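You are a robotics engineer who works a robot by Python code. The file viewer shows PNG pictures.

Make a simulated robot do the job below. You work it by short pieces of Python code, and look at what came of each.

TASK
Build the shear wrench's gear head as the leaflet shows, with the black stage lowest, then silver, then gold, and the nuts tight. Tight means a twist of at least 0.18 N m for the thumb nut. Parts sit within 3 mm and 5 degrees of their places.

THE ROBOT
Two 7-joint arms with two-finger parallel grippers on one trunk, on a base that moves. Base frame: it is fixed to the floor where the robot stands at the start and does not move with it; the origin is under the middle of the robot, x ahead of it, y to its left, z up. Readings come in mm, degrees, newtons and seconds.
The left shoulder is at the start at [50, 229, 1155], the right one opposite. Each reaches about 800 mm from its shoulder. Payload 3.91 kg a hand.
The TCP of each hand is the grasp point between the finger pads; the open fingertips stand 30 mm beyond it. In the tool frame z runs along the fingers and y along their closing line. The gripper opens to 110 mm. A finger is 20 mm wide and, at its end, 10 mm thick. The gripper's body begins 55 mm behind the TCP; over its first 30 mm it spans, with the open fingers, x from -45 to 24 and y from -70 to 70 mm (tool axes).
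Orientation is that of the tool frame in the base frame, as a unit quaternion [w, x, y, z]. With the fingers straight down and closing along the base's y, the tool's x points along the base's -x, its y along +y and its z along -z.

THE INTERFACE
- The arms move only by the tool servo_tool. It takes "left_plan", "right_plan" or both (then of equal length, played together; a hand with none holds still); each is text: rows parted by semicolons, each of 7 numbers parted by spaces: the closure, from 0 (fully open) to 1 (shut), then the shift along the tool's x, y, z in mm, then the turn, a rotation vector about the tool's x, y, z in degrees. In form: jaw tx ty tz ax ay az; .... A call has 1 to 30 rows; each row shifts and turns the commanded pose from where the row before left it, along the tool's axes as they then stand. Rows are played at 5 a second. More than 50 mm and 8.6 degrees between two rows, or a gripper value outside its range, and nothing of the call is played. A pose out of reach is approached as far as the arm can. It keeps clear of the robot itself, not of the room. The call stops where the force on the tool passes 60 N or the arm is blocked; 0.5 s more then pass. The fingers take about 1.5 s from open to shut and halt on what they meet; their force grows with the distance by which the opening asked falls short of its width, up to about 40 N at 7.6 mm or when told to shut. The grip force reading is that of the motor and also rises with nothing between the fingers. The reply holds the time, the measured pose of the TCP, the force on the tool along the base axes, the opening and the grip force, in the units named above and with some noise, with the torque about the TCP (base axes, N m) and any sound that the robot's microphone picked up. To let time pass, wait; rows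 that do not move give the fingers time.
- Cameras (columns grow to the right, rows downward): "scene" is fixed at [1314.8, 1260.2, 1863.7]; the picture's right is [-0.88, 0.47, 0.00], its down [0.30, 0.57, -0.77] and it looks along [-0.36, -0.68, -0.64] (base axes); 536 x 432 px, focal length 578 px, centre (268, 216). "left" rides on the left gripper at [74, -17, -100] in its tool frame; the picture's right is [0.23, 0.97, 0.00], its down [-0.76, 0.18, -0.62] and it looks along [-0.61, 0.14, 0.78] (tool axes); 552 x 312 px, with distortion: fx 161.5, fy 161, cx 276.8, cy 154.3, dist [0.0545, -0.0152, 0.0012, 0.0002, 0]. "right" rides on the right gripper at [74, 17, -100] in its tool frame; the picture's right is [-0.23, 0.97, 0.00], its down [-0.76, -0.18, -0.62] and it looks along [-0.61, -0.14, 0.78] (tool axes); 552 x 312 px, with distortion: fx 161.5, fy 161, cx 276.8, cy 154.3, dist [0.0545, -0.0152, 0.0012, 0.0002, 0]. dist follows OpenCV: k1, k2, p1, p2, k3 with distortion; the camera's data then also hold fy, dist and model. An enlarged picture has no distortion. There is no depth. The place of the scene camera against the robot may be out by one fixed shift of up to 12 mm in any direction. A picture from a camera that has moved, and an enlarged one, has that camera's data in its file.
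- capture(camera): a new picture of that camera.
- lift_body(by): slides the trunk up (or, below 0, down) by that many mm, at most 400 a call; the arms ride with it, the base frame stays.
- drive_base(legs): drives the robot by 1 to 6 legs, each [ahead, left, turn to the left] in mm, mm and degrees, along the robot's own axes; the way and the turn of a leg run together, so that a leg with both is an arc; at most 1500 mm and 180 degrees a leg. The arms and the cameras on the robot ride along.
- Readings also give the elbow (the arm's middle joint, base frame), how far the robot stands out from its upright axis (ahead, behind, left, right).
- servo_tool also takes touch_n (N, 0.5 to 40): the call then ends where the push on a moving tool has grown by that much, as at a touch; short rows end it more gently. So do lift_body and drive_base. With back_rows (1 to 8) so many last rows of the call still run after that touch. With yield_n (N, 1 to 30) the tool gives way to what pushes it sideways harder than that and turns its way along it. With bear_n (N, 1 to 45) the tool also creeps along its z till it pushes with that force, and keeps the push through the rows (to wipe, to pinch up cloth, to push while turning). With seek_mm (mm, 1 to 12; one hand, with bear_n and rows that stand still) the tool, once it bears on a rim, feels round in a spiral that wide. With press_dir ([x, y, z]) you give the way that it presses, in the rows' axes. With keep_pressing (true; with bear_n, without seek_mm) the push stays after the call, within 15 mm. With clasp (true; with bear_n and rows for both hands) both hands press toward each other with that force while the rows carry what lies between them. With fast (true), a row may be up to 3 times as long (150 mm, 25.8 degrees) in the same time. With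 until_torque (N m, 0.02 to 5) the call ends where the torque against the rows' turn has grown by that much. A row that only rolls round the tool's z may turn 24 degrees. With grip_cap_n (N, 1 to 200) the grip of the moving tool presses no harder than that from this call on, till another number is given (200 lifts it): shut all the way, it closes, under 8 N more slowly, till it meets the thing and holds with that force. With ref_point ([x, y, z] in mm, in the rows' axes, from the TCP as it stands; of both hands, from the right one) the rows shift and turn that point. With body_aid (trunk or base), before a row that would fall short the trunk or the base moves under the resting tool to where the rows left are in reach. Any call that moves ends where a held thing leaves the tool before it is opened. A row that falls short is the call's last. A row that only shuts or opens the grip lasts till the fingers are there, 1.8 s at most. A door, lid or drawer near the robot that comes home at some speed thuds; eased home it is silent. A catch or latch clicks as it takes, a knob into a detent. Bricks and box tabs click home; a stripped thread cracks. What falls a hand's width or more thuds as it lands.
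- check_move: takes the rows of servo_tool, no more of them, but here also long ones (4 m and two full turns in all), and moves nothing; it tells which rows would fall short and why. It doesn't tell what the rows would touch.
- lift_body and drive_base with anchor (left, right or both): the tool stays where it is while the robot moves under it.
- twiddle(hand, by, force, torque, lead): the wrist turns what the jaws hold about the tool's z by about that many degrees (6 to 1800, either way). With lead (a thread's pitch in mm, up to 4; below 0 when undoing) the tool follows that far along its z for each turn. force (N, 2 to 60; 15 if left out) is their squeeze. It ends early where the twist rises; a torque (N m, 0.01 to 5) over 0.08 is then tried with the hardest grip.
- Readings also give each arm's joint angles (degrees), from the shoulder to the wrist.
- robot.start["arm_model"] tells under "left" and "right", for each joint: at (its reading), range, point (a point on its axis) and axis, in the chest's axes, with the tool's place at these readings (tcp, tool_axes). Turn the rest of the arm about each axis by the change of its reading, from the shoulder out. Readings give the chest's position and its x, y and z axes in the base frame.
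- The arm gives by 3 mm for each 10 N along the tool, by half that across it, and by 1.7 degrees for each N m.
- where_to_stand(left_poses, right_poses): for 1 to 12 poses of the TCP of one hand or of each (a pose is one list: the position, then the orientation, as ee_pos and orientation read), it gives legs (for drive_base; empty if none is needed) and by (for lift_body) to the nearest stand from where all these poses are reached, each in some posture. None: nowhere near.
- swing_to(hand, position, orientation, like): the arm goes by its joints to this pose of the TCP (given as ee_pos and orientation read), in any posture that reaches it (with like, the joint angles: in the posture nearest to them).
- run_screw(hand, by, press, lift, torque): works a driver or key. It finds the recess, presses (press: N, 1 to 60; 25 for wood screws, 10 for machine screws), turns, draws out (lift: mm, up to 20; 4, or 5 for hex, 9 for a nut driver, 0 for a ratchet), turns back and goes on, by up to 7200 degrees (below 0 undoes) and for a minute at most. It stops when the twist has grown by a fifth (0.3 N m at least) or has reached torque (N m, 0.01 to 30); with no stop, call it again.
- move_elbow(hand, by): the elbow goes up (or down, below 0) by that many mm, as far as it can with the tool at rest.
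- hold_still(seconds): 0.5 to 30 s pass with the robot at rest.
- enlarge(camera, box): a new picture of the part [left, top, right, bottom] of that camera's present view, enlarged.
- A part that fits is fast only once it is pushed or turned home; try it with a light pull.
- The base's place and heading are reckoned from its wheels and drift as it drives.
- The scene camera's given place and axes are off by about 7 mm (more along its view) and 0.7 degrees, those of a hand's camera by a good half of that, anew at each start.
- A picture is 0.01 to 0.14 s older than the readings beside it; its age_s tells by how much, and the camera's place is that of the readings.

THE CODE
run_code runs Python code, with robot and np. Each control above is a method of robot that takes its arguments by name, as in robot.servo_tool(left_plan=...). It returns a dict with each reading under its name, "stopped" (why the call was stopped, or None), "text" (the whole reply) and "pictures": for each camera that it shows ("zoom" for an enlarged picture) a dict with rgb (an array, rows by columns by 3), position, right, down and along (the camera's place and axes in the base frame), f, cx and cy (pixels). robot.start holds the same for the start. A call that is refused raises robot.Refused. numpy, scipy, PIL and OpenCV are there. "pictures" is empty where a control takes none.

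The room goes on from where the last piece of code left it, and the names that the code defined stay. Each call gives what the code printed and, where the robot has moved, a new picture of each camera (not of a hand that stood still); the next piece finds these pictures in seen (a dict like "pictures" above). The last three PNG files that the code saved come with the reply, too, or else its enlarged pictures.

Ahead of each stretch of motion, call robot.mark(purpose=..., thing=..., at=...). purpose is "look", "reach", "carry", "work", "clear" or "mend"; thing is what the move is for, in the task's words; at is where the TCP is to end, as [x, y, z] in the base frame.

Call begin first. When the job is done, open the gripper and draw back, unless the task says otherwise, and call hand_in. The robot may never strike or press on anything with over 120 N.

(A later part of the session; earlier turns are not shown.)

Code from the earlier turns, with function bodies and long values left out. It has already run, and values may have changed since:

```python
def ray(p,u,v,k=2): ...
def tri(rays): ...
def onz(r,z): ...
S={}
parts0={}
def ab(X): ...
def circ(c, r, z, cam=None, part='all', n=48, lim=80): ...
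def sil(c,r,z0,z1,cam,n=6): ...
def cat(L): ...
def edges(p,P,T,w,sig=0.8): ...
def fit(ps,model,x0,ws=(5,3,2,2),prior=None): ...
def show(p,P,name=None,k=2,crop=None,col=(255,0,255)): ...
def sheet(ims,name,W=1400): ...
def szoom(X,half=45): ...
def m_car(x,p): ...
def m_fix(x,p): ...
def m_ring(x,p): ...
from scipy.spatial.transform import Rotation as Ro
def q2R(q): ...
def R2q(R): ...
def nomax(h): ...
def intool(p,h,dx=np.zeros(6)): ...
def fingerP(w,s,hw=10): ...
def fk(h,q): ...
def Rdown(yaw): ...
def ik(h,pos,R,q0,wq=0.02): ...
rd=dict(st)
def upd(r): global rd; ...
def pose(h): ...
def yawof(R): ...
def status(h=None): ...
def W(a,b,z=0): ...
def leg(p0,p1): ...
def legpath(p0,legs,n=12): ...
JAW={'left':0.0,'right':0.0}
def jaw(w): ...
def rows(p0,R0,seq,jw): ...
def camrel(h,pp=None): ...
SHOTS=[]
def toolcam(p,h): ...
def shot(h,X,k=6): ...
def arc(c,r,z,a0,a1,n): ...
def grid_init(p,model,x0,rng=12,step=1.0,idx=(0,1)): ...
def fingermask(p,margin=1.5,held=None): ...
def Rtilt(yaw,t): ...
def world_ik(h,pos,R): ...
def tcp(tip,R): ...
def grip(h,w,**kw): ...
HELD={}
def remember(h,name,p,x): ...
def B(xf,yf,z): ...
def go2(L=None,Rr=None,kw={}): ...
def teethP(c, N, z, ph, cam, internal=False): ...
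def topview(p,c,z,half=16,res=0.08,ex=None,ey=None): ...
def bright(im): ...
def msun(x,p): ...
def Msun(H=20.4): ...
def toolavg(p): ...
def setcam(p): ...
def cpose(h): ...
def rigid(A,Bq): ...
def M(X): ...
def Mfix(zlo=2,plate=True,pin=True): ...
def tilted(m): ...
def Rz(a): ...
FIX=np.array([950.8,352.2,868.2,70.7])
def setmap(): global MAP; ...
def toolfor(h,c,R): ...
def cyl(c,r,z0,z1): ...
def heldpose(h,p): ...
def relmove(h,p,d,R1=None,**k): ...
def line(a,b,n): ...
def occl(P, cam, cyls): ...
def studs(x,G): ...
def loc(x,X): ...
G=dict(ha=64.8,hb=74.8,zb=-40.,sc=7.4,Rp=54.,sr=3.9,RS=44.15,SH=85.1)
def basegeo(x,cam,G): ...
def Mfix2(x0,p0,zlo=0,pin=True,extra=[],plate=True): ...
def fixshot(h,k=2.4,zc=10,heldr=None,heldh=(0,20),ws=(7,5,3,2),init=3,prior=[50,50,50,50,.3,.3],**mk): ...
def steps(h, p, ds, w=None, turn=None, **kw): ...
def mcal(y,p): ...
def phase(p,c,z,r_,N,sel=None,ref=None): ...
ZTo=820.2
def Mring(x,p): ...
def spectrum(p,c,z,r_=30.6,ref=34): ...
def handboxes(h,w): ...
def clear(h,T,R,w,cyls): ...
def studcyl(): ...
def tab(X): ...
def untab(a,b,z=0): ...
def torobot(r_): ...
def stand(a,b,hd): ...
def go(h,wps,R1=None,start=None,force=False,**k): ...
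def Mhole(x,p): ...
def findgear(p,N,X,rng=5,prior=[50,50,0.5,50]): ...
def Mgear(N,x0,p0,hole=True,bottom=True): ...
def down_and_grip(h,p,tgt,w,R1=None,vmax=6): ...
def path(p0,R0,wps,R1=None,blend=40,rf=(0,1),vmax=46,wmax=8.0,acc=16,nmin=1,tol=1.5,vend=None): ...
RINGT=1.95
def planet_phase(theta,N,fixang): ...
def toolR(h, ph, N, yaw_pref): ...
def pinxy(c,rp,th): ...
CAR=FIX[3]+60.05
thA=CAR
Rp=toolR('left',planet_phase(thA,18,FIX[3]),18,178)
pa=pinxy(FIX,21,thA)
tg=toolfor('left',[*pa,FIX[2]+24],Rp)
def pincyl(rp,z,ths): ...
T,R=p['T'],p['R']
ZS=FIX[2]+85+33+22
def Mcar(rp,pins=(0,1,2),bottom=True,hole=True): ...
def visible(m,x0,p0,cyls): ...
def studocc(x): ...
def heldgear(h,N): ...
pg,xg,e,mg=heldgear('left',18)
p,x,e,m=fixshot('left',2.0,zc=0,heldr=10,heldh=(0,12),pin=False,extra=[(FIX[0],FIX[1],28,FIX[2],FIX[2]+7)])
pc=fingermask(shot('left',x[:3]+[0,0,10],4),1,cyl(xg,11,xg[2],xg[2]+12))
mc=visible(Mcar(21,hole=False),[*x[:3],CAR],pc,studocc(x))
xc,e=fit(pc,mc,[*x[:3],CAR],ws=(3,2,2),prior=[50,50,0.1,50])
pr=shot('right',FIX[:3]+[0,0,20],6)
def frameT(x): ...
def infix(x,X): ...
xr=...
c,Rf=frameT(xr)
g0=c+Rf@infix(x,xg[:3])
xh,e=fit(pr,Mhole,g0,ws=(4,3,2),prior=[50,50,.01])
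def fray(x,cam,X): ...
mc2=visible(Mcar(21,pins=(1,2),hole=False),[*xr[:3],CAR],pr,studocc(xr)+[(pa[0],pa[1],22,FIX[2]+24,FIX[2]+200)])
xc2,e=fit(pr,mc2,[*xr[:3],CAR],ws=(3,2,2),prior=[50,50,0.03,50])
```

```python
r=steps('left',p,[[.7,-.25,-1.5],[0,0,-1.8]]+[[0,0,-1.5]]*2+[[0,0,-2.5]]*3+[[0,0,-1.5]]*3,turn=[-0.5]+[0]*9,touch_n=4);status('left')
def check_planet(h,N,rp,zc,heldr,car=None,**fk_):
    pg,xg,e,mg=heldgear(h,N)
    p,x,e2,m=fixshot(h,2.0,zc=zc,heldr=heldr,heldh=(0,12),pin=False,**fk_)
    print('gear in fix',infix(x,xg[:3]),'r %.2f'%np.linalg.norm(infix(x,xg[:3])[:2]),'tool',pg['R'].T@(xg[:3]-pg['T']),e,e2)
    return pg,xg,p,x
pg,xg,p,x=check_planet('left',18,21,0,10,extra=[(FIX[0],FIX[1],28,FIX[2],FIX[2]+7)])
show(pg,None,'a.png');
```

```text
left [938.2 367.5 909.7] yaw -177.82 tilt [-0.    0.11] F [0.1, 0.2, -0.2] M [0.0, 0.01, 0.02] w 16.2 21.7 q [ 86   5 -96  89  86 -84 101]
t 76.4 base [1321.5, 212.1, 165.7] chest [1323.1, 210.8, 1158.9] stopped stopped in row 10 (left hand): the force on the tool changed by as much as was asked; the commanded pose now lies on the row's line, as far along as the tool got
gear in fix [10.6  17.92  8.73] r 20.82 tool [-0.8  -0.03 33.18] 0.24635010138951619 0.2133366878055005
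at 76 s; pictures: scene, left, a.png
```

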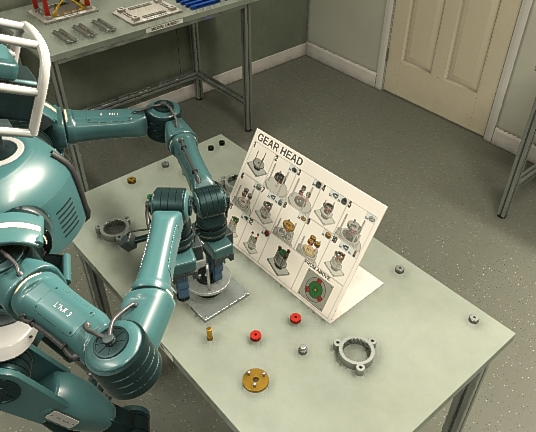

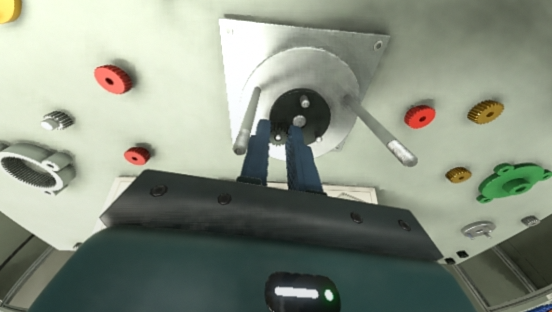

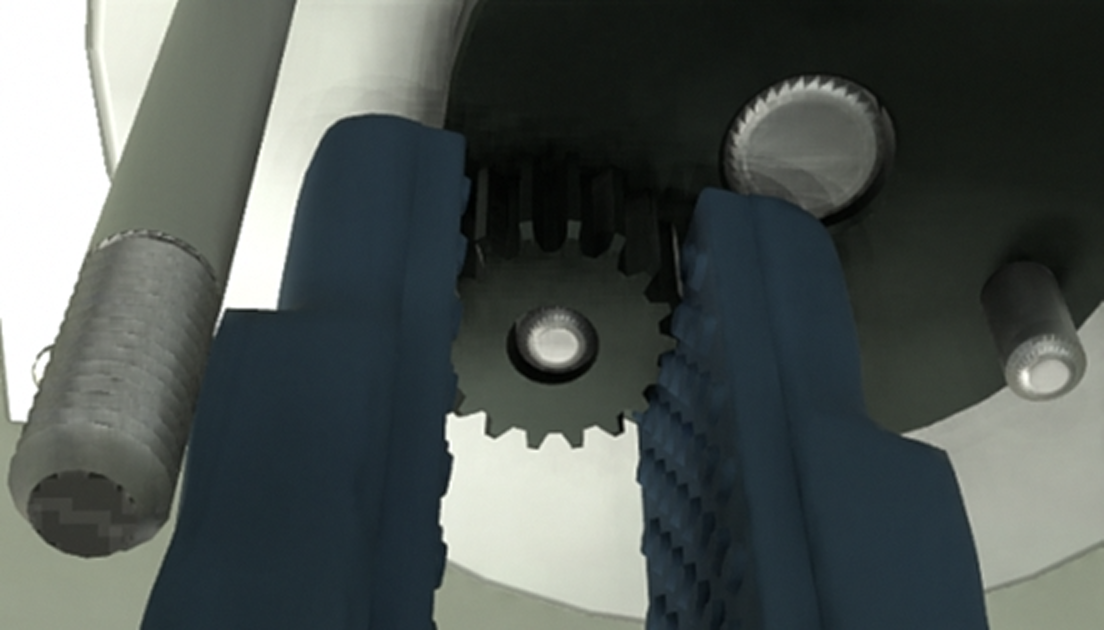

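```python
def scene_part(n,N):
    ps=szoom(parts0[n]-[0,0,6]);x=grid_init(ps,Mhole,[*parts0[n][:2],823],3,.3);x,e=fit(ps,Mhole,x,ws=(2,2),prior=[50,50,.01]);return x,e,ps
x2,e,ps=scene_part('bp2',18);print(x2,e)
bp2=M(np.r_[x2[:2],ZTo]);print(bp2)
def release(h,w,kw={}):
    JAW[h]=jaw(w);return '%.4f 0 0 0 0 0 0'%JAW[h]
def leave(h,w0,wps,R1=None,w=None,wfrom=99,start=None,**pk):
    # open to w0 in place, then go; the opening changes to w from row wfrom on
    T,R=start or cpose(h);seq=path(T,R,wps,R1,**pk)
    if wfrom==99: wfrom=next((j for j,(q,_) in enumerate(seq) if q[2]-30>FIX[2]+88),len(seq)-1)+1
    jw=[jaw(w0) if (w is None or j<wfrom) else jaw(w) for j in range(len(seq))]
    rr=['%.4f 0 0 0 0 0 0'%jaw(w0)]+rows(T,R,seq,jw)
    t=robot.check_move(**{h+'_plan':'; '.join(rr[:30])})['text']
    if 'every row is in reach' not in t: raise RuntimeError(t)
    for i in range(0,len(rr),30):
        r=upd(robot.servo_tool(**{h+'_plan':'; '.join(rr[i:i+30])}))
        if r['stopped']: break
    JAW[h]=jw[-1];return r
T,R=p['T'],p['R'];HY=FIX[3]+119.7
robot.mark(purpose='reach',thing='black planet gear',at=list(map(float,bp2+[0,0,33])))
r=leave('left',25,[[T[0],T[1],ZS],untab(80,230,ZS),bp2+[0,0,110],bp2+[0,0,60]],Rdown(HY+10),w=34,start=(T,R),rf=(0.2,0.85),blend=[28,120,40]);status('left')
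p=fingermask(shot('left',bp2+[0,0,8],6),0.5);x,e,m=findgear(p,18,bp2,7,prior=[50,50,0.3,50]);print(x,e,p['T'])
show(dict(p,rgb=bright(p['rgb'])),m(x,p)[0],'a.png');
```

```text
[ 732.53 -216.42  823.  ] 0.2430036268769259
[ 681.11 -204.03  820.2 ]
left [ 679.9 -203.6  879.6] yaw -159.72 tilt [-0.13  0.09] F [-0.1, -0.1, -1.4] M [0.01, 0.03, -0.03] w 34.3 0.0 q [ 78  56 -88  43  91 -80  22]
t 81.8 base [1321.5, 212.0, 165.7] chest [1323.0, 210.9, 1159.0] stopped None
[ 682.55 -200.89  819.71   -7.94] 0.23897660742906665 [ 680.47 -203.76  879.25]
at 82 s; pictures: scene, left, a.png
```

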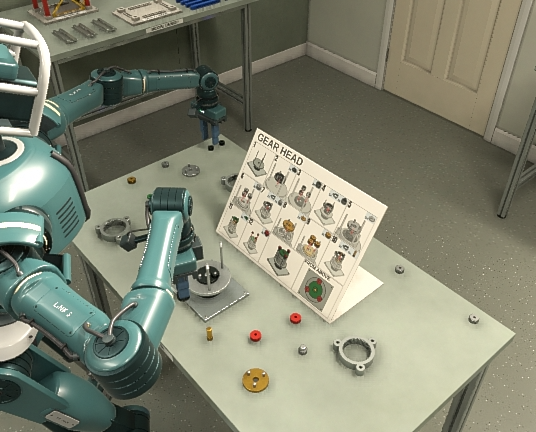

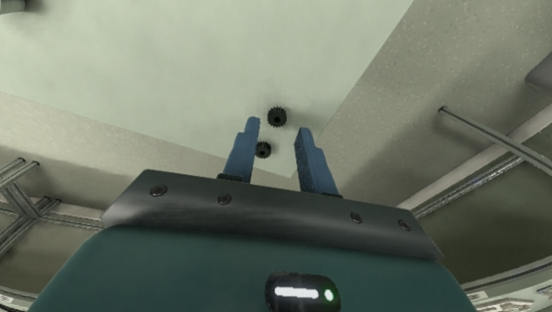

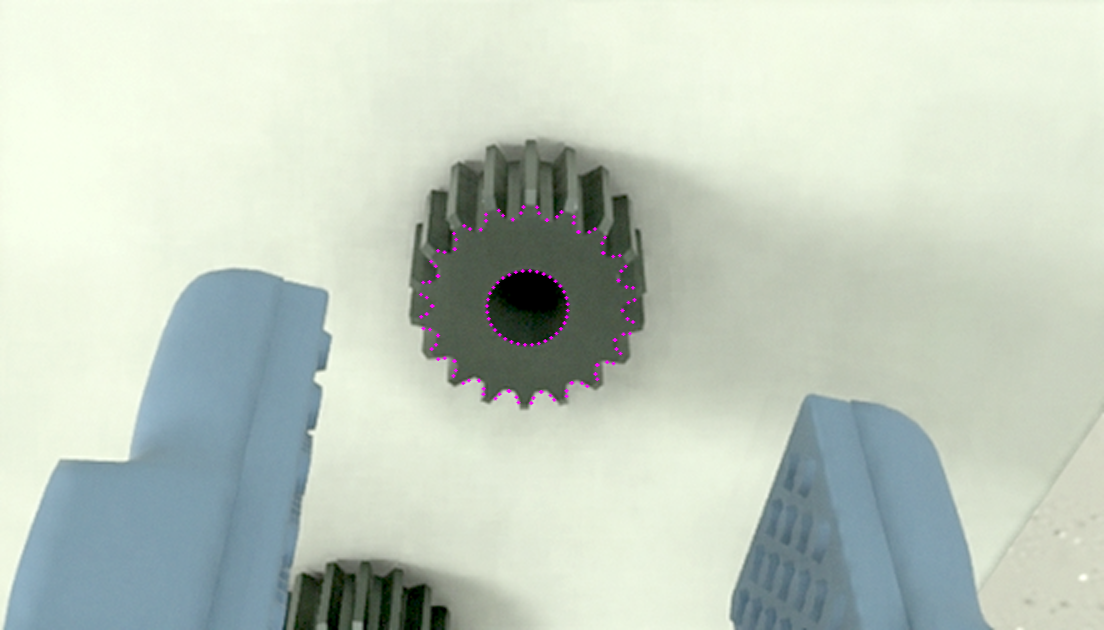

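```python
p1=fingermask(shot('left',M([688.15,-227.3,828]),6),0.5);xb1,e,_=findgear(p1,18,M([688.15,-227.3,ZTo])+[1,3,0],5,prior=[50,50,0.1,50]);print('bp1',xb1,e)
def down_and_grip(h,p,tgt,w,R1=None,vmax=10):
    T=p['T'];wps=[tgt]
    if T[2]-tgt[2]>15: wps=[tgt+[0,0,(T[2]-tgt[2])*0.55],tgt]
    seq=path(T,p['R'],wps,R1,vmax=vmax,acc=5,blend=6,rf=(0,.6));rr=rows(T,p['R'],seq,JAW[h])
    rr+=['%.4f 0 0 0 0 0 0'%jaw(w)]
    t=robot.check_move(**{h+'_plan':'; '.join(rr)})['text']
    if 'every row is in reach' not in t: raise RuntimeError(t)
    JAW[h]=jaw(w)
    return upd(robot.servo_tool(**{h+'_plan':'; '.join(rr)}))
r=down_and_grip('left',p,x[:3]+[0,0,33.3],12);status('left')
p=fingermask(shot('left',x[:3]+[0,0,8],6),0.3);x1,e,m=findgear(p,18,x[:3],2.5,prior=[50,50,2,50]);print('free z',x1,e,p['R'].T@(x1[:3]-p['T']))
remember('left','bp',p,x1);PH=p
im=show(dict(p,rgb=bright(p['rgb'])),m(x1,p)[0],k=2,crop=120)
def stage_state(h,N,rp,z0,placed,car0,k=6,pins=None,show_=True,zlo=0,extra=[]):
    # z0: carrier's underside over the plate; placed: indices of pins that carry a planet
    pf,xf,e,mf=fixshot(h,3,zc=20,pin=False,init=3,zlo=zlo,extra=[(FIX[0],FIX[1],(28 if z0==0 else 54),FIX[2],FIX[2]+(19 if z0==0 else z0))]+extra)
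    pz=fingermask(shot(h,xf[:3]+[0,0,z0+14],k),1);oc=studocc(xf)+[(*pinxy(xf,rp,car0+120*i),N/2+1.5,xf[2]+z0+7,xf[2]+z0+19.5) for i in placed]+extra
    x0=[xf[0],xf[1],xf[2]+z0,car0];free=tuple(i for i in range(3) if i not in placed)
    mc=visible(Mcar(rp,pins=free,hole=False,bottom=(z0==0)),x0,pz,oc);xc,ec=fit(pz,mc,x0,ws=(5,3,2,2),prior=[50,50,0.03,50]);P=[mc(xc,pz)[0]]
    out={}
    if free: print('carrier',(xc[:2]-xf[:2]).round(2),'angle to studs %.2f'%((xc[3]-xf[3])%120),'e %.2f'%ec)
    for i in placed:
        X=np.r_[pinxy(xc if free else xf,rp,(xc[3] if free else car0)+120*i),xf[2]+z0+7]
        def mh(x,p): return cat([circ(x,3.3,x[2]+12,n=28),circ(x,N/2-1.25,x[2]+12,n=30)])
        best=None
        for ph in np.arange(0,360/N,360/N/6):
            xx=np.r_[X,ph];mg=visible(Mgear(N,xx,pz,hole=False),xx,pz,studocc(xf)+extra)
            xx=grid_init(pz,mg,xx,1.2,0.3);xx,e=fit(pz,mg,xx,ws=(2,1.5),prior=[50,50,0.02,50])
            P_,T_=mg(xx,pz);_,_,ok=edges(pz,P_,T_,1);sc_=ok.mean()-e
            if best is None or sc_>best[0]: best=(sc_,xx,mg)
        _,xx,mg=best;P.append(mg(xx,pz)[0]);th=np.degrees(np.arctan2(xx[1]-xf[1],xx[0]-xf[0]))
        err=(xx[3]-planet_phase(th,N,xf[3])+180/N)%(360/N)-180/N
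        print('planet',i,'r %.2f'%np.hypot(*(xx[:2]-xf[:2])),'angle %.2f'%((th-xf[3])%120),'ring phase error %.1f deg'%err,'score %.2f'%best[0]);out[i]=xx
    return xf,xc,out,show(dict(pz,rgb=bright(pz['rgb'])),np.vstack(P))
xf,xc,pl_,im2=stage_state('right',18,21,0,[0],CAR)
sheet([im,im2],'a.png')
```

```text
bp1 [ 638.9  -209.82  820.19    7.07] 0.23755968715148493
left [ 680.8 -200.8  855.4] yaw -159.72 tilt [0.09 0.13] F [0.6, 0.0, -0.2] M [-0.02, 0.0, 0.03] w 16.1 19.6 q [ 75  55 -88  42  92 -77  22]
t 84.2 base [1321.5, 212.0, 165.7] chest [1323.1, 210.9, 1159.0] stopped None
free z [ 681.84 -200.69  820.55   -7.84] 0.2437762441550154 [-0.33  0.03 35.23]
carrier [-0.45 -0.62] angle to studs 60.35 e 0.31
planet 0 r 21.26 angle 63.06 ring phase error 6.7 deg score 0.48
at 84 s; pictures: scene, left, a.png
```

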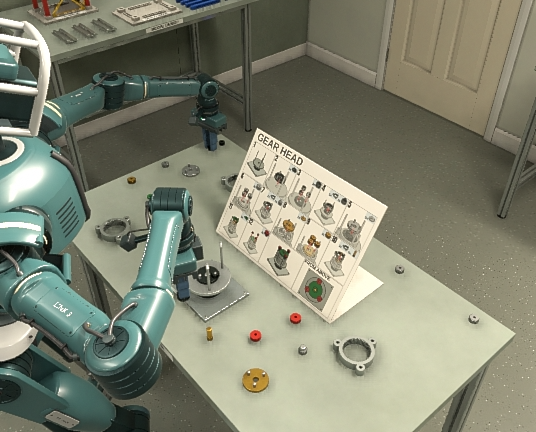

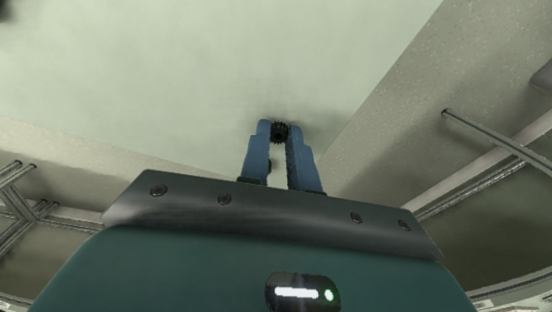

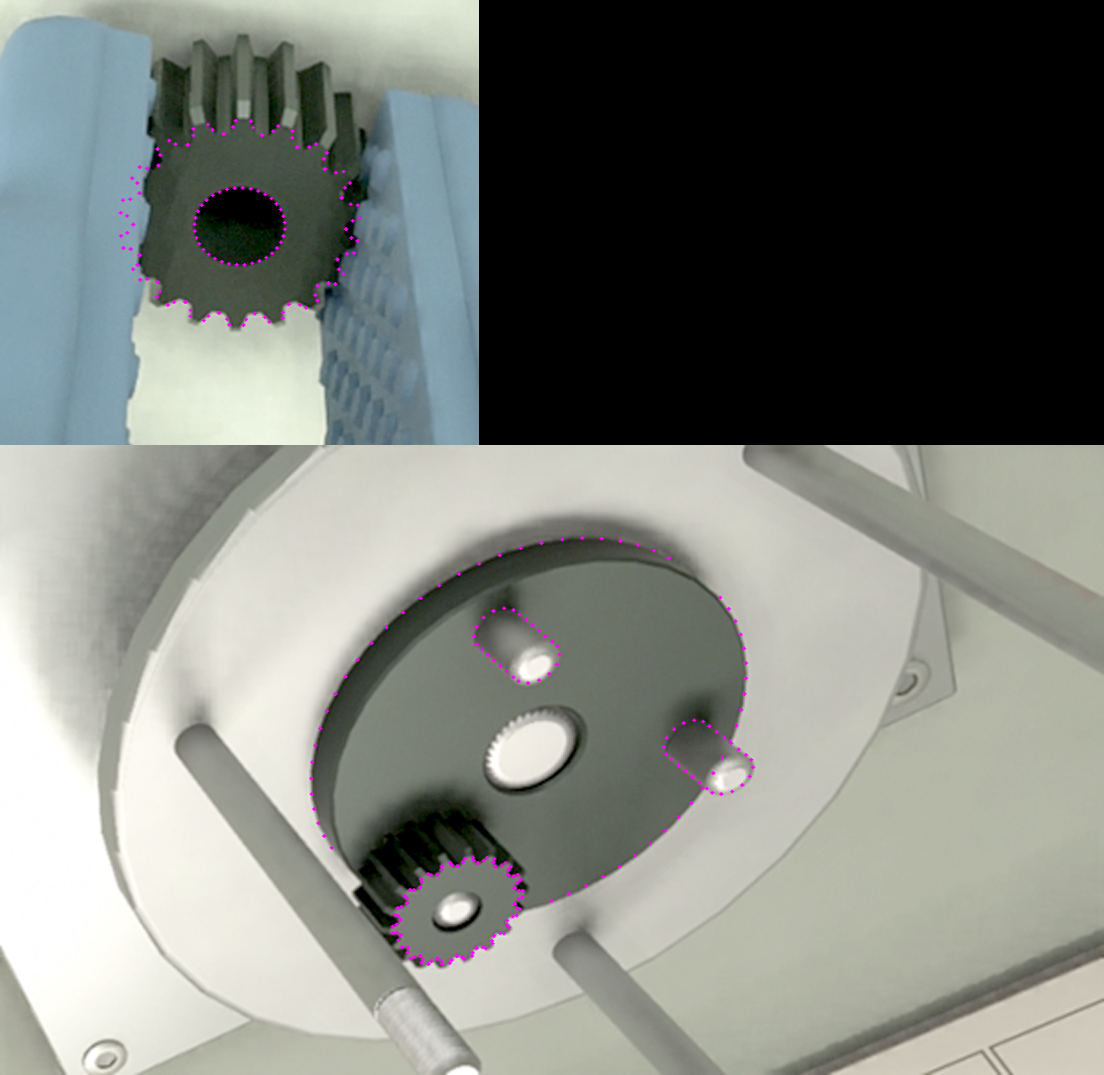

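```python
def tofix(p,x):
    c,Rf=frameT(x);q=dict(p);q.update(position=Rf.T@(p['position']-c),right=Rf.T@p['right'],down=Rf.T@p['down'],along=Rf.T@p['along']);return q
xL=np.array([952.05,351.69,867.82,70.57,0.04,0.1])
vs=[tofix(pc,xL),tofix(pr,xr)]
def mcc(y,p):
    cx,cy,ang,R_,zt,zb,zp0,zp1=y;c=(cx,cy);cam=p['position']
    L=[circ(c,R_,zt,cam,'far',n=72,lim=88),circ(c,R_,zb,cam,'near',n=60)]
    for i in (1,2):
        q=pinxy(c,21,ang+120*i);L+=[sil(q,2.95,9,17,cam),circ(q,2.95,zp0,cam,'near',n=14),circ(q,2.95,zp1,cam,'far',n=14,lim=80)]
    return cat(L)
y,e=fit(vs,mcc,[0,0,60,27.5,7.5,.5,8,18.3],ws=(3,2,2));print(y,e)
pzr=SHOTS[-1];print(tri([fray(xf,pzr['position'],pl_[0][:3]+[0,0,11.9]),fray(np.array(x_prev if 'x_prev' in dir() else xL),pg['position'],xg[:3]+[0,0,11.9])]) if False else '')
for zt in (19,20,20.5):
    o,d=fray(xf,pzr['position'],pl_[0][:3]+[0,0,11.9]);X=onz((o,d),zt);print(zt,X,np.hypot(*X[:2]),np.degrees(np.arctan2(X[1],X[0])))
```

```text
[-0.26  0.15 60.12 27.35  7.6   0.7   8.2  18.68] 0.24396111817971344

19 [ 9.74 18.89 19.  ] 21.248362984895458 62.724027493474466
20 [10.36 18.26 20.  ] 20.999347430487322 60.4239789620667
20.5 [10.68 17.95 20.5 ] 20.88775111817318 59.25433330766784
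at 84 s; pictures: none, as the robot has not moved
```

```python
def Mcar(rp,pins=(0,1,2),bottom=True,hole=True):
    if pins is True: pins=(0,1,2)
    def m(x,p):
        cx,cy,z,ang=x[:4];c=(cx,cy);cam=p['position']
        L=[circ(c,27.42,z+7.5,cam,'far',n=72,lim=88)]
        if hole: L.append(circ(c,6.6,z+7.9,n=24))
        if bottom: L.append(circ(c,27.42,z+0.6,cam,'near',n=60))
        for i in pins:
            a=np.radians(ang+120*i);q=(cx+rp*np.cos(a),cy+rp*np.sin(a))
            L+=[sil(q,2.95,z+9,z+18,cam),circ(q,2.95,z+8,cam,'near',n=14),circ(q,2.95,z+18.6,cam,'far',n=14,lim=80)]
        return cat(L)
    return m
def fitplanet(pz,N,X,oc,rng=1.2,zp=0.02,ph0=None):
    best=None
    for ph in (np.arange(0,360/N,360/N/5) if ph0 is None else [ph0]):
        xx=np.r_[X,ph];mg=visible(Mgear(N,xx,pz,hole=False),xx,pz,oc)
        xx=grid_init(pz,mg,xx,rng,0.3);xx,e=fit(pz,mg,xx,ws=(2,1.5),prior=[50,50,zp,50])
        P_,T_=mg(xx,pz);_,_,ok=edges(pz,P_,T_,1);sc_=ok.mean()-e
        if best is None or sc_>best[0]: best=(sc_,xx,mg)
    return best
def stage_state(h,N,rp,z0,placed,car0,k=6,zlo=0,extra=[],heldr=None,heldh=(0,12),kf=3,zc=20,zp=0.03,ret=False):
    pf,xf,e,mf=fixshot(h,kf,zc=zc,pin=False,init=3,zlo=zlo,heldr=heldr,heldh=heldh,plate=(z0==0),extra=[(FIX[0],FIX[1],(31 if z0==0 else 39),FIX[2],FIX[2]+z0+(20 if placed else 8))]+lugocc(zlo)+extra)
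    pz=shot(h,xf[:3]+[0,0,z0+14],k);hp=None
    if heldr: c=heldpose(h,pz)[0];hp=cyl(c,heldr+1,c[2]+heldh[0]-1,c[2]+heldh[1]+1)
    fingermask(pz,1,hp)
    oc=studocc(xf)+[(*pinxy(xf,rp,car0+120*i),N/2+1.5,xf[2]+z0+8,xf[2]+z0+20.2) for i in placed]+extra
    x0=[xf[0],xf[1],xf[2]+z0,car0];free=tuple(i for i in range(3) if i not in placed)
    mc=visible(Mcar(rp,pins=free,hole=False),x0,pz,oc);xc,ec=fit(pz,mc,x0,ws=(5,3,2,2),prior=[50,50,zp,50]);P=[mc(xc,pz)[0]]
    out={}
    print('fix',xf,'e %.2f'%e)
    if free: print('carrier',(xc[:3]-xf[:3]).round(2),'angle to studs %.2f'%((xc[3]-xf[3])%120),'e %.2f'%ec)
    for i in placed:
        X=np.r_[pinxy(xc if free else xf,rp,(xc[3] if free else car0)+120*i),xf[2]+z0+8.1]
        sc_,xx,mg=fitplanet(pz,N,X,studocc(xf)+extra);P.append(mg(xx,pz)[0]);th=np.degrees(np.arctan2(xx[1]-xf[1],xx[0]-xf[0]))
        err=(xx[3]-planet_phase(th,N,xf[3])+180/N)%(360/N)-180/N
        print('planet',i,'r %.2f'%np.hypot(*(xx[:2]-xf[:2])),'angle %.2f'%((th-xf[3])%120),'ring phase error %.1f deg'%err,'score %.2f'%sc_);out[i]=xx
    return xf,xc,out,show(dict(pz,rgb=bright(pz['rgb'])),np.vstack(P)),pz
def lugocc(zt): return [(q[0],q[1],10,FIX[2],FIX[2]+zt) for q in studs(FIX,G)] if zt>0 else []
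xf,xc,pl_,im2,_=stage_state('right',18,21,0,[0],CAR)
CAR=FIX[3]+60.3
def plancyl(N,rp,z0,idx): return [('planet%d'%i,*pinxy(FIX,rp,CAR+120*i),N/2+1,FIX[2]+z0+8,FIX[2]+z0+20) for i in idx]
def planet_target(h,N,rp,z0,i,placed,yaw_pref):
    th=CAR+120*i;Rp=toolR(h,planet_phase(th,N,FIX[3]),N,yaw_pref);pa=pinxy(FIX,rp,th)
    fin=toolfor(h,[*pa,FIX[2]+z0+8],Rp)
    print('yaw %.1f'%yawof(Rp),clear(h,fin,Rp,N+2+5,studcyl()+plancyl(N,rp,z0,placed)+pincyl(rp,FIX[2]+z0+8,[CAR+120*j for j in range(3) if j!=i and j not in placed])))
    return fin,Rp
fin,Rp=planet_target('left',18,21,0,1,[0],225)
T,R=PH['T'],PH['R'];ZS=FIX[2]+85+35+20
robot.mark(purpose='carry',thing='black planet gear',at=list(map(float,fin)))
r=go('left',[T+[8,2,60],untab(110,250,ZS),[fin[0],fin[1],ZS],fin+[0,0,16.5]],Rp,start=(T,R),rf=(0.1,0.8),blend=[45,120,28]);status('left')
def aim_planet(h,N,rp,z0,i,placed,zlo=0):
    pg,xg,e,mg=heldgear(h,N);print('gear',xg,'%.2f'%e,pg['R'].T@(xg[:3]-pg['T']))
    xf,xc,pl_,im,pz=stage_state(h,N,rp,z0,placed,CAR,k=4,heldr=N/2+1,kf=2,zc=z0*.7,zlo=zlo,zp=0.1)
    th=xc[3]+120*i;d=np.r_[pinxy(xc,rp,th),xc[2]+8]-xg[:3];pe=(planet_phase(th,N,xf[3])-xg[3]+180/N)%(360/N)-180/N
    print('need',d,'turn %.1f'%pe);return pz,d,pe,im,xf,xg
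pz,d,pe,im,xf,xg=aim_planet('left',18,21,0,1,[0]);sheet([im],'a.png')
```

```text
fix [951.59 352.28 869.12  70.82   0.08  -0.02] e 0.24
carrier [-0.16 -0.32 -0.  ] angle to studs 60.39 e 0.28
planet 0 r 21.02 angle 60.45 ring phase error 0.7 deg score 0.67
yaw -125.3 [(5.2, 'mount', 'stud1'), (5.3, 'tip', 'planet0'), (5.4, 'mount', 'stud2')]
left [943.9 333.7 926.4] yaw -125.23 tilt [-0.26 -0.  ] F [-0.5, 0.0, -0.5] M [0.01, -0.03, 0.04] w 16.1 19.4 q [ 87  12 -94  98  86 -86 155]
t 89.1 base [1321.5, 212.0, 165.7] chest [1322.3, 210.2, 1157.9] stopped None
gear [943.9  333.05 891.7   26.56] 0.27 [-0.24  0.1  35.18]
fix [950.94 351.86 869.7   70.61  -0.06   0.06] e 0.25
carrier [-0.3  -0.37 -0.51] angle to studs 60.66 e 0.25
planet 0 r 21.10 angle 60.47 ring phase error 0.8 deg score 0.71
need [ -0.01  -1.45 -14.5 ] turn -1.0
at 89 s; pictures: scene, left, a.png
```

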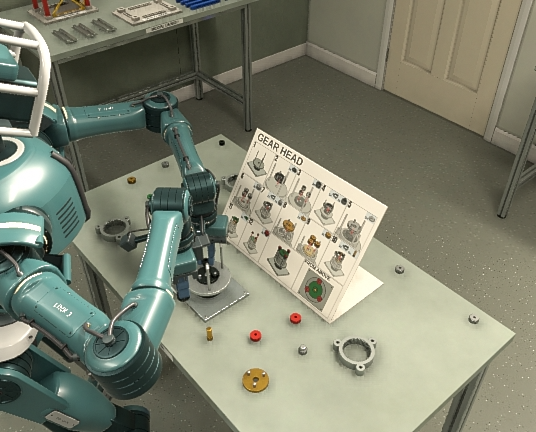

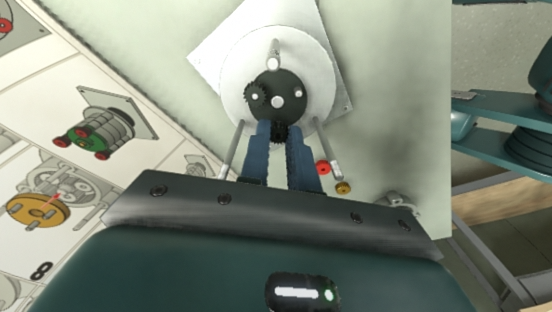

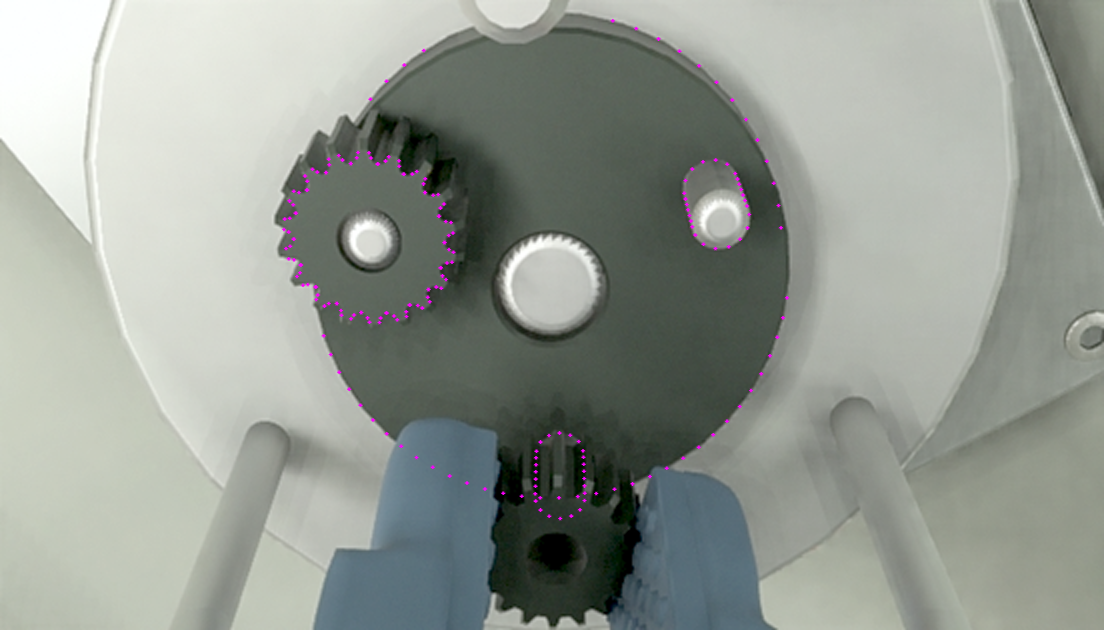

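```python
def insert(h,p,d,turn=0,gap=4,touch=4,over=1.6,fast=2.5):
    D=-d[2]+over;ds=[[d[0],d[1],-min(gap*0.35,1.5)]];done=-ds[0][2]
    while done<D-0.01:
        s=1.4 if (done<gap+2.2 or done>D-over-2.5) else fast
        s=min(s,D-done);ds.append([0,0,-s]);done+=s
    return steps(h,p,ds,turn=[turn]+[0]*(len(ds)-1),touch_n=touch)
r=insert('left',pz,d,pe,gap=2.5);status('left')
pg,xg,p,x=check_planet('left',18,21,0,10,extra=[(FIX[0],FIX[1],31,FIX[2],FIX[2]+20)])
show(pg,None,'a.png');
```

```text
left [943.9 331.7 912. ] yaw -126.15 tilt [-0.1  -0.05] F [0.6, 0.0, 0.7] M [0.03, -0.01, 0.04] w 16.1 19.6 q [ 85  12 -95  98  85 -85 154]
t 91.8 base [1321.5, 212.0, 165.7] chest [1322.3, 210.3, 1157.9] stopped stopped in row 10 (left hand): the force on the tool changed by as much as was asked; the commanded pose now lies on the row's line, as far along as the tool got
gear in fix [-21.7    0.23   8.27] r 21.71 tool [-0.28  0.06 35.19] 0.26364736717037784 0.23583814618019688
at 92 s; pictures: scene, left, a.png
```

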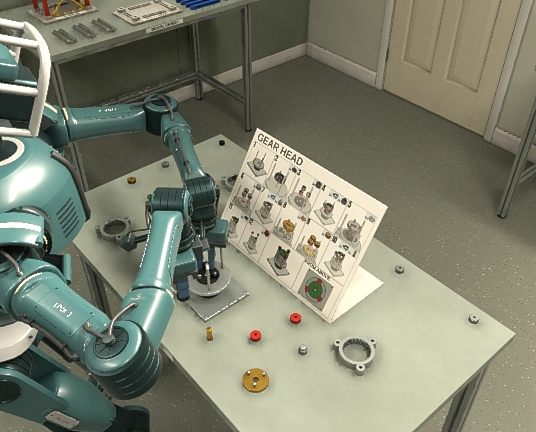

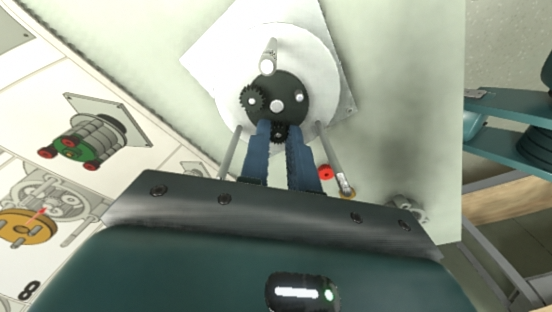

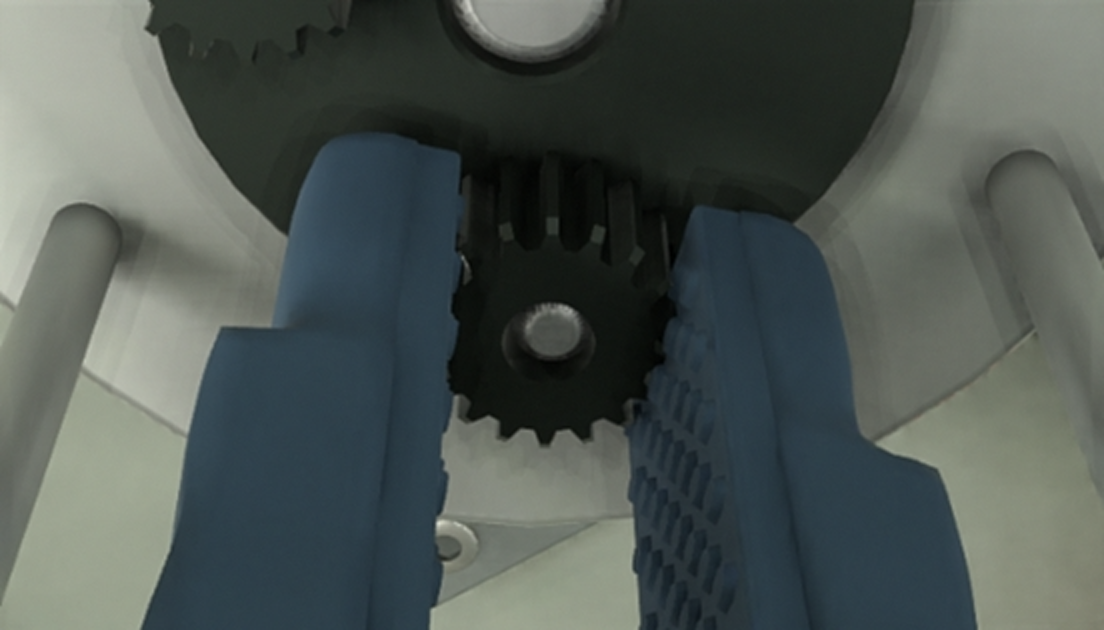

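```python
T,R=p['T'],p['R'];bp1=np.r_[xb1[:2],ZTo];Rg=Rtilt(200,10)
robot.mark(purpose='reach',thing='black planet gear',at=list(map(float,tcp(bp1+[0,0,4],Rg))))
r=leave('left',24.5,[[T[0],T[1],ZS],untab(100,240,ZS),tcp(bp1+[0,0,75],Rg),tcp(bp1+[0,0,26],Rg)],Rg,w=34,start=(T,R),rf=(0.2,0.8),blend=[28,120,40]);status('left')
p=fingermask(shot('left',bp1+[0,0,8],6),0.5);x,e,m=findgear(p,18,bp1,5,prior=[50,50,0.3,50]);print(x,e,p['T'])
im=show(dict(p,rgb=bright(p['rgb'])),m(x,p)[0]);
xf,xc,pl_,im2,_=stage_state('right',18,21,0,[0,1],CAR);sheet([im,im2],'a.png',1200)
```

```text
left [ 642.2 -208.3  877.3] yaw -160.01 tilt [-9.13 -3.47] F [0.4, -0.7, -0.2] M [0.0, 0.04, -0.01] w 33.9 0.0 q [ 76  53 -85  39  86 -71  21]
t 97.0 base [1321.5, 212.0, 165.7] chest [1322.3, 211.1, 1161.6] stopped None
[ 637.81 -209.62  820.15    7.06] 0.2269616200973673 [ 642.39 -207.62  877.16]
fix [951.73 352.32 869.21  70.81   0.14  -0.04] e 0.25
carrier [-0.18 -0.59 -0.  ] angle to studs 60.37 e 0.24
planet 0 r 20.86 angle 60.85 ring phase error 1.5 deg score 0.68
planet 1 r 22.00 angle 59.78 ring phase error -2.0 deg score 0.67
at 97 s; pictures: scene, left, a.png
```

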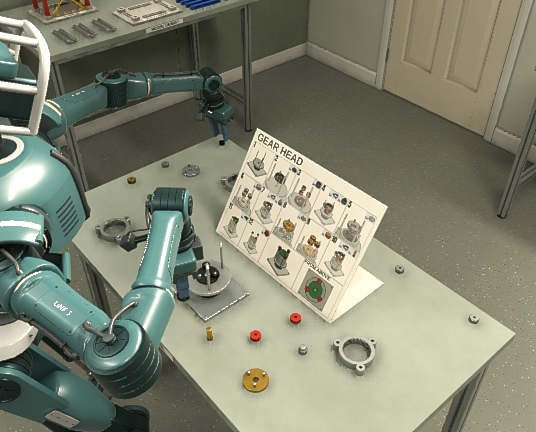

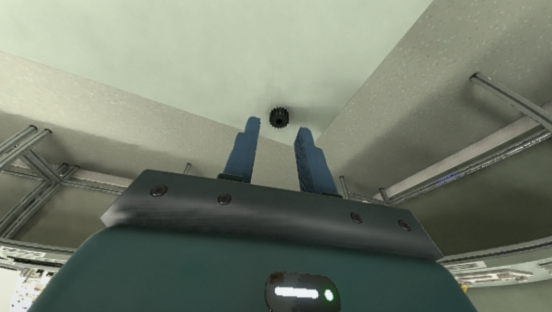

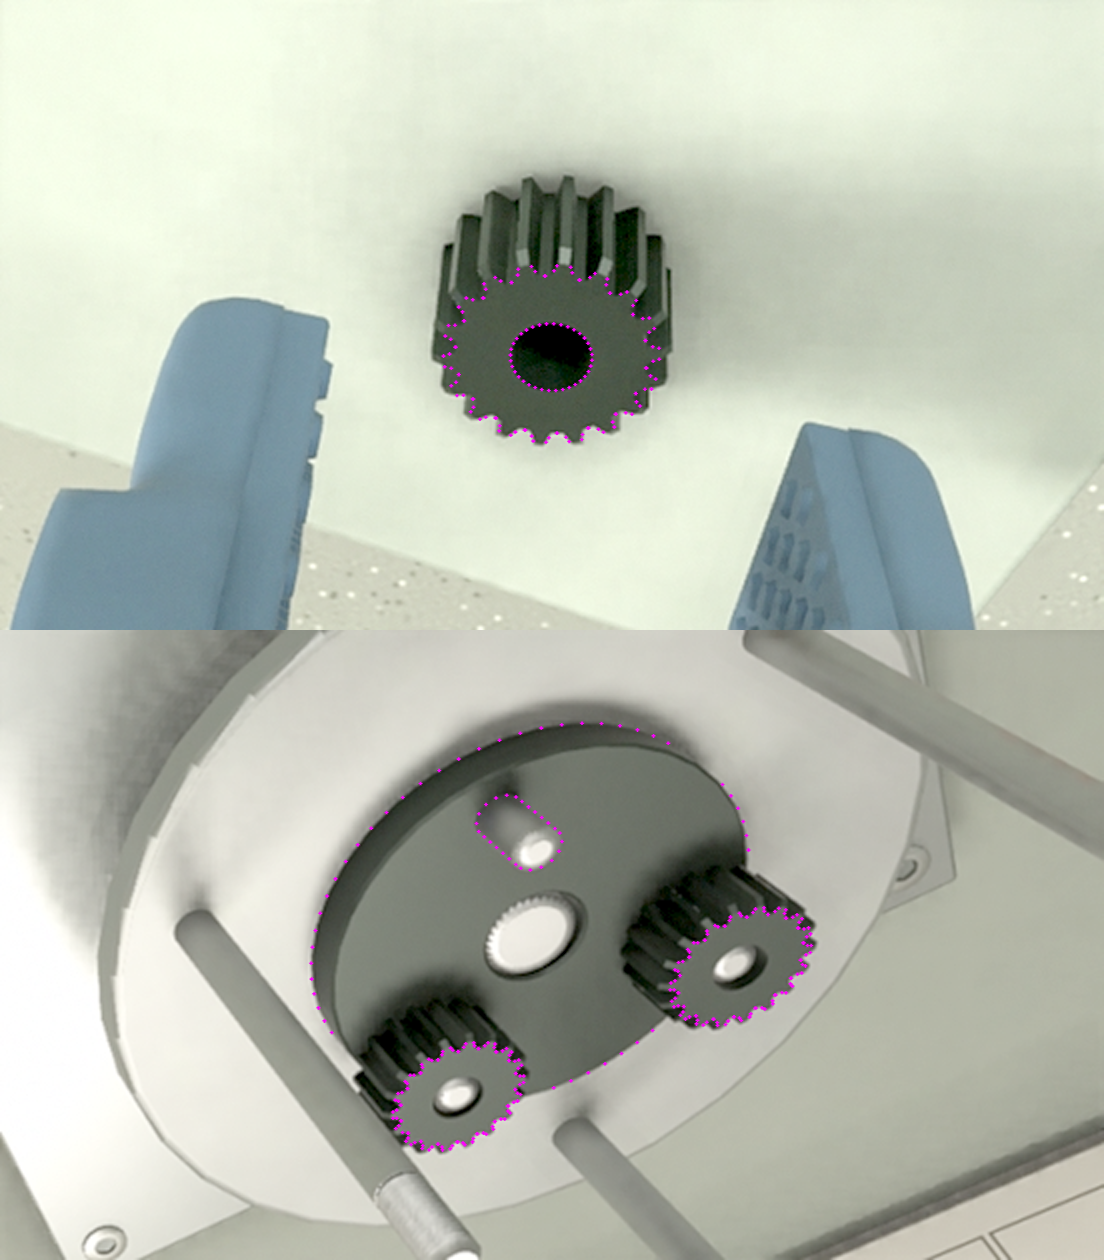

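```python
r=down_and_grip('left',p,tcp(x[:3]+[0,0,3.6],p['R']),12);status('left')
p=fingermask(shot('left',x[:3]+[0,0,8],6),0.3);x1,e,m=findgear(p,18,x[:3],2.5,prior=[50,50,2,50]);print('free z',x1,e,p['R'].T@(x1[:3]-p['T']))
remember('left','bp',p,x1);PH=p
assert e<0.4 and 15<rd['left_gripper_width']<18
fin,Rp=planet_target('left',18,21,0,2,[0,1],190)
T,R=PH['T'],PH['R']
robot.mark(purpose='carry',thing='black planet gear',at=list(map(float,fin)))
r=go('left',[T+[12,4,60],untab(110,250,ZS),[fin[0],fin[1],ZS],fin+[0,0,17.5]],Rp,start=(T,R),rf=(0.1,0.8),blend=[45,120,28]);status('left')
pz,d,pe,im,xf,xg=aim_planet('left',18,21,0,2,[0,1]);sheet([im],'a.png')
```

```text
left [ 643.1 -207.7  851.5] yaw -160.11 tilt [-9.27 -3.36] F [0.2, 0.1, -0.1] M [0.0, 0.0, 0.01] w 16.1 19.4 q [ 76  52 -90  37  90 -67  21]
t 99.0 base [1321.5, 212.0, 165.7] chest [1321.8, 210.4, 1158.1] stopped None
free z [ 637.73 -209.65  819.02    6.82] 0.220971773944661 [-0.6  -0.04 33.14]
yaw -160.3 [(5.9, 'mount', 'stud0'), (7.4, 'finger', 'stud0'), (7.9, 'finger', 'stud2')]
left [978.  357.8 925.6] yaw -160.37 tilt [-9.47 -3.49] F [0.2, 0.2, -0.2] M [-0.05, -0.04, 0.02] w 16.1 20.2 q [ 88   2 -95  99  79 -92 131]
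t 104.1 base [1321.5, 212.0, 165.7] chest [1323.1, 209.6, 1155.1] stopped None
gear [972.66 356.77 894.38   6.49] 0.22 [-0.1  -0.15 32.4 ]
fix [951.51 351.45 868.81  70.85   0.08  -0.14] e 0.28
carrier [-0.16 -0.5  -0.  ] angle to studs 60.40 e 0.01
planet 0 r 21.04 angle 60.10 ring phase error 0.3 deg score 0.05
planet 1 r 21.94 angle 59.14 ring phase error -3.4 deg score 0.23
need [ -0.72  -1.72 -17.57] turn -0.1
at 104 s; pictures: scene, left, a.png
```

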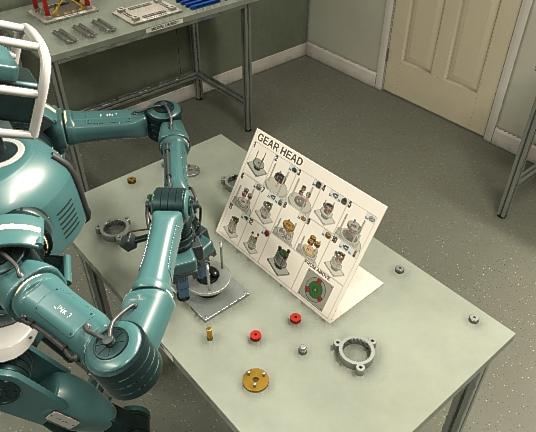

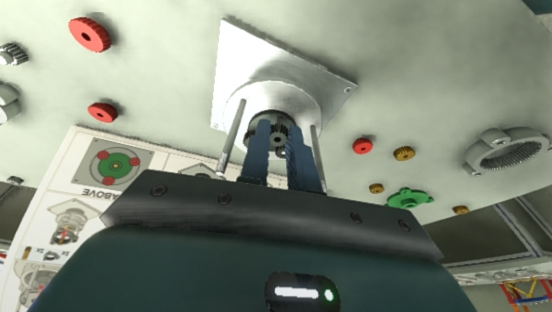

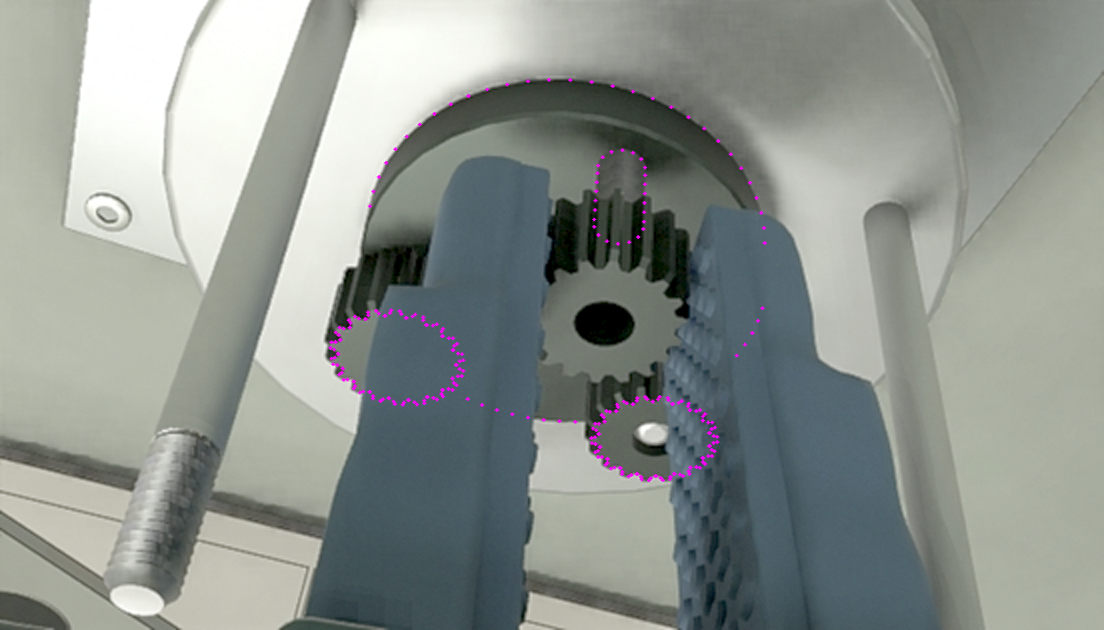

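```python
xg2=pz['T']+pz['R']@np.array([-0.5,-0.06,33.0]);d2=d+xg[:3]-xg2;print(d2)
r=insert('left',pz,d2+[0.15,0.15,0],pe,gap=5);status('left')
pg,xg,p,x=check_planet('left',18,21,0,10,extra=[(FIX[0],FIX[1],31,FIX[2],FIX[2]+20)])
show(pg,None,'a.png');
```

```text
[ -0.27  -1.47 -17.05]
left [977.4 356.6 910. ] yaw -160.37 tilt [-9.47 -3.49] F [0.5, 0.3, 1.5] M [0.03, 0.0, -0.01] w 16.1 20.0 q [ 86   3 -97  99  77 -91 131]
t 106.8 base [1321.5, 212.0, 165.7] chest [1323.1, 209.6, 1155.1] stopped stopped in row 11 (left hand): the force on the tool changed by as much as was asked; the commanded pose now lies on the row's line, as far along as the tool got
gear in fix [  9.41 -18.87   8.39] r 21.08 tool [-0.06 -0.18 32.35] 0.22802781603586916 0.2388138199386595
at 107 s; pictures: scene, left, a.png
```

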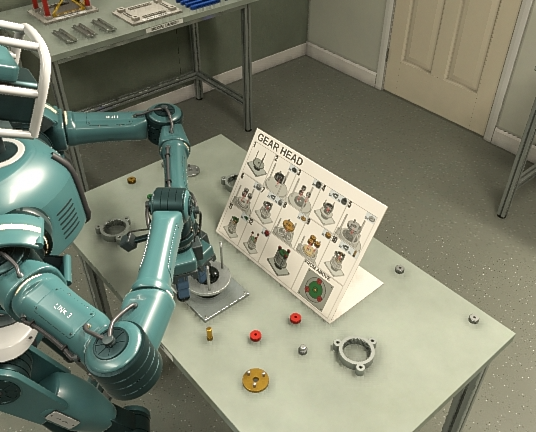

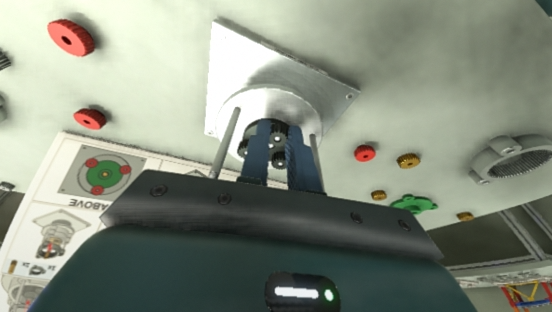

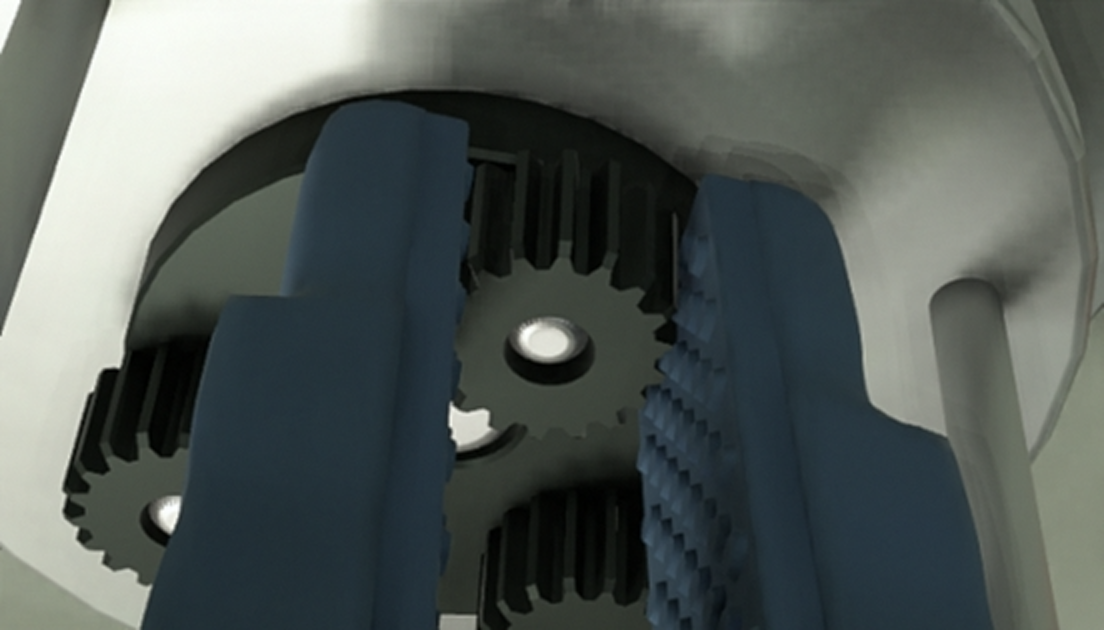

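```python
lug=onz(ray(S['C'],521,589),843.3);a=np.radians(-45.3);r3=M(np.r_[lug[:2]-44*np.array([np.cos(a),np.sin(a)]),ZTo])+[1.5,2.5,0];print(r3,tab(r3))
T,R=p['T'],p['R'];Rg=Rdown(193.2)
robot.mark(purpose='reach',thing='ring gear',at=list(map(float,r3+[0,0,38])))
r=leave('left',24.5,[T+[3,1,ZS-T[2]],untab(90,290,ZS),r3+[0,0,115],r3+[0,0,68]],Rg,w=90,start=(T,R),rf=(0.25,0.8),blend=[28,120,40]);status('left')
p=fingermask(shot('left',r3+[0,0,15],2.6),1);x,e=fit(p,Mring,grid_init(p,Mring,[*r3,193.2],8,0.7),ws=(6,4,3,2));print(x,e,p['T'])
im=show(p,Mring(x,p)[0]);
xf,xc,pl_,im2,_=stage_state('right',18,21,0,[0,1,2],CAR);sheet([im,im2],'a.png',1200)
```

```text
[696.25  15.11 820.2 ] [311.52 286.16]
left [694.9  15.5 884.6] yaw -167.14 tilt [0.21 0.14] F [0.0, -1.0, -0.4] M [0.01, -0.02, 0.01] w 89.9 0.0 q [ 79  46 -86  68  85 -83  49]
t 111.6 base [1321.5, 212.0, 165.7] chest [1322.5, 211.1, 1153.9] stopped None
[695.51  14.44 818.12 193.54] 0.26924944247472 [695.03  16.12 884.36]
fix [951.65 352.29 869.11  70.79   0.09   0.  ] e 0.23
planet 0 r 20.72 angle 57.76 ring phase error -8.7 deg score 0.69
planet 1 r 21.91 angle 57.18 ring phase error 9.0 deg score 0.68
planet 2 r 20.39 angle 55.34 ring phase error 7.8 deg score 0.50
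at 112 s; pictures: scene, left, a.png
```

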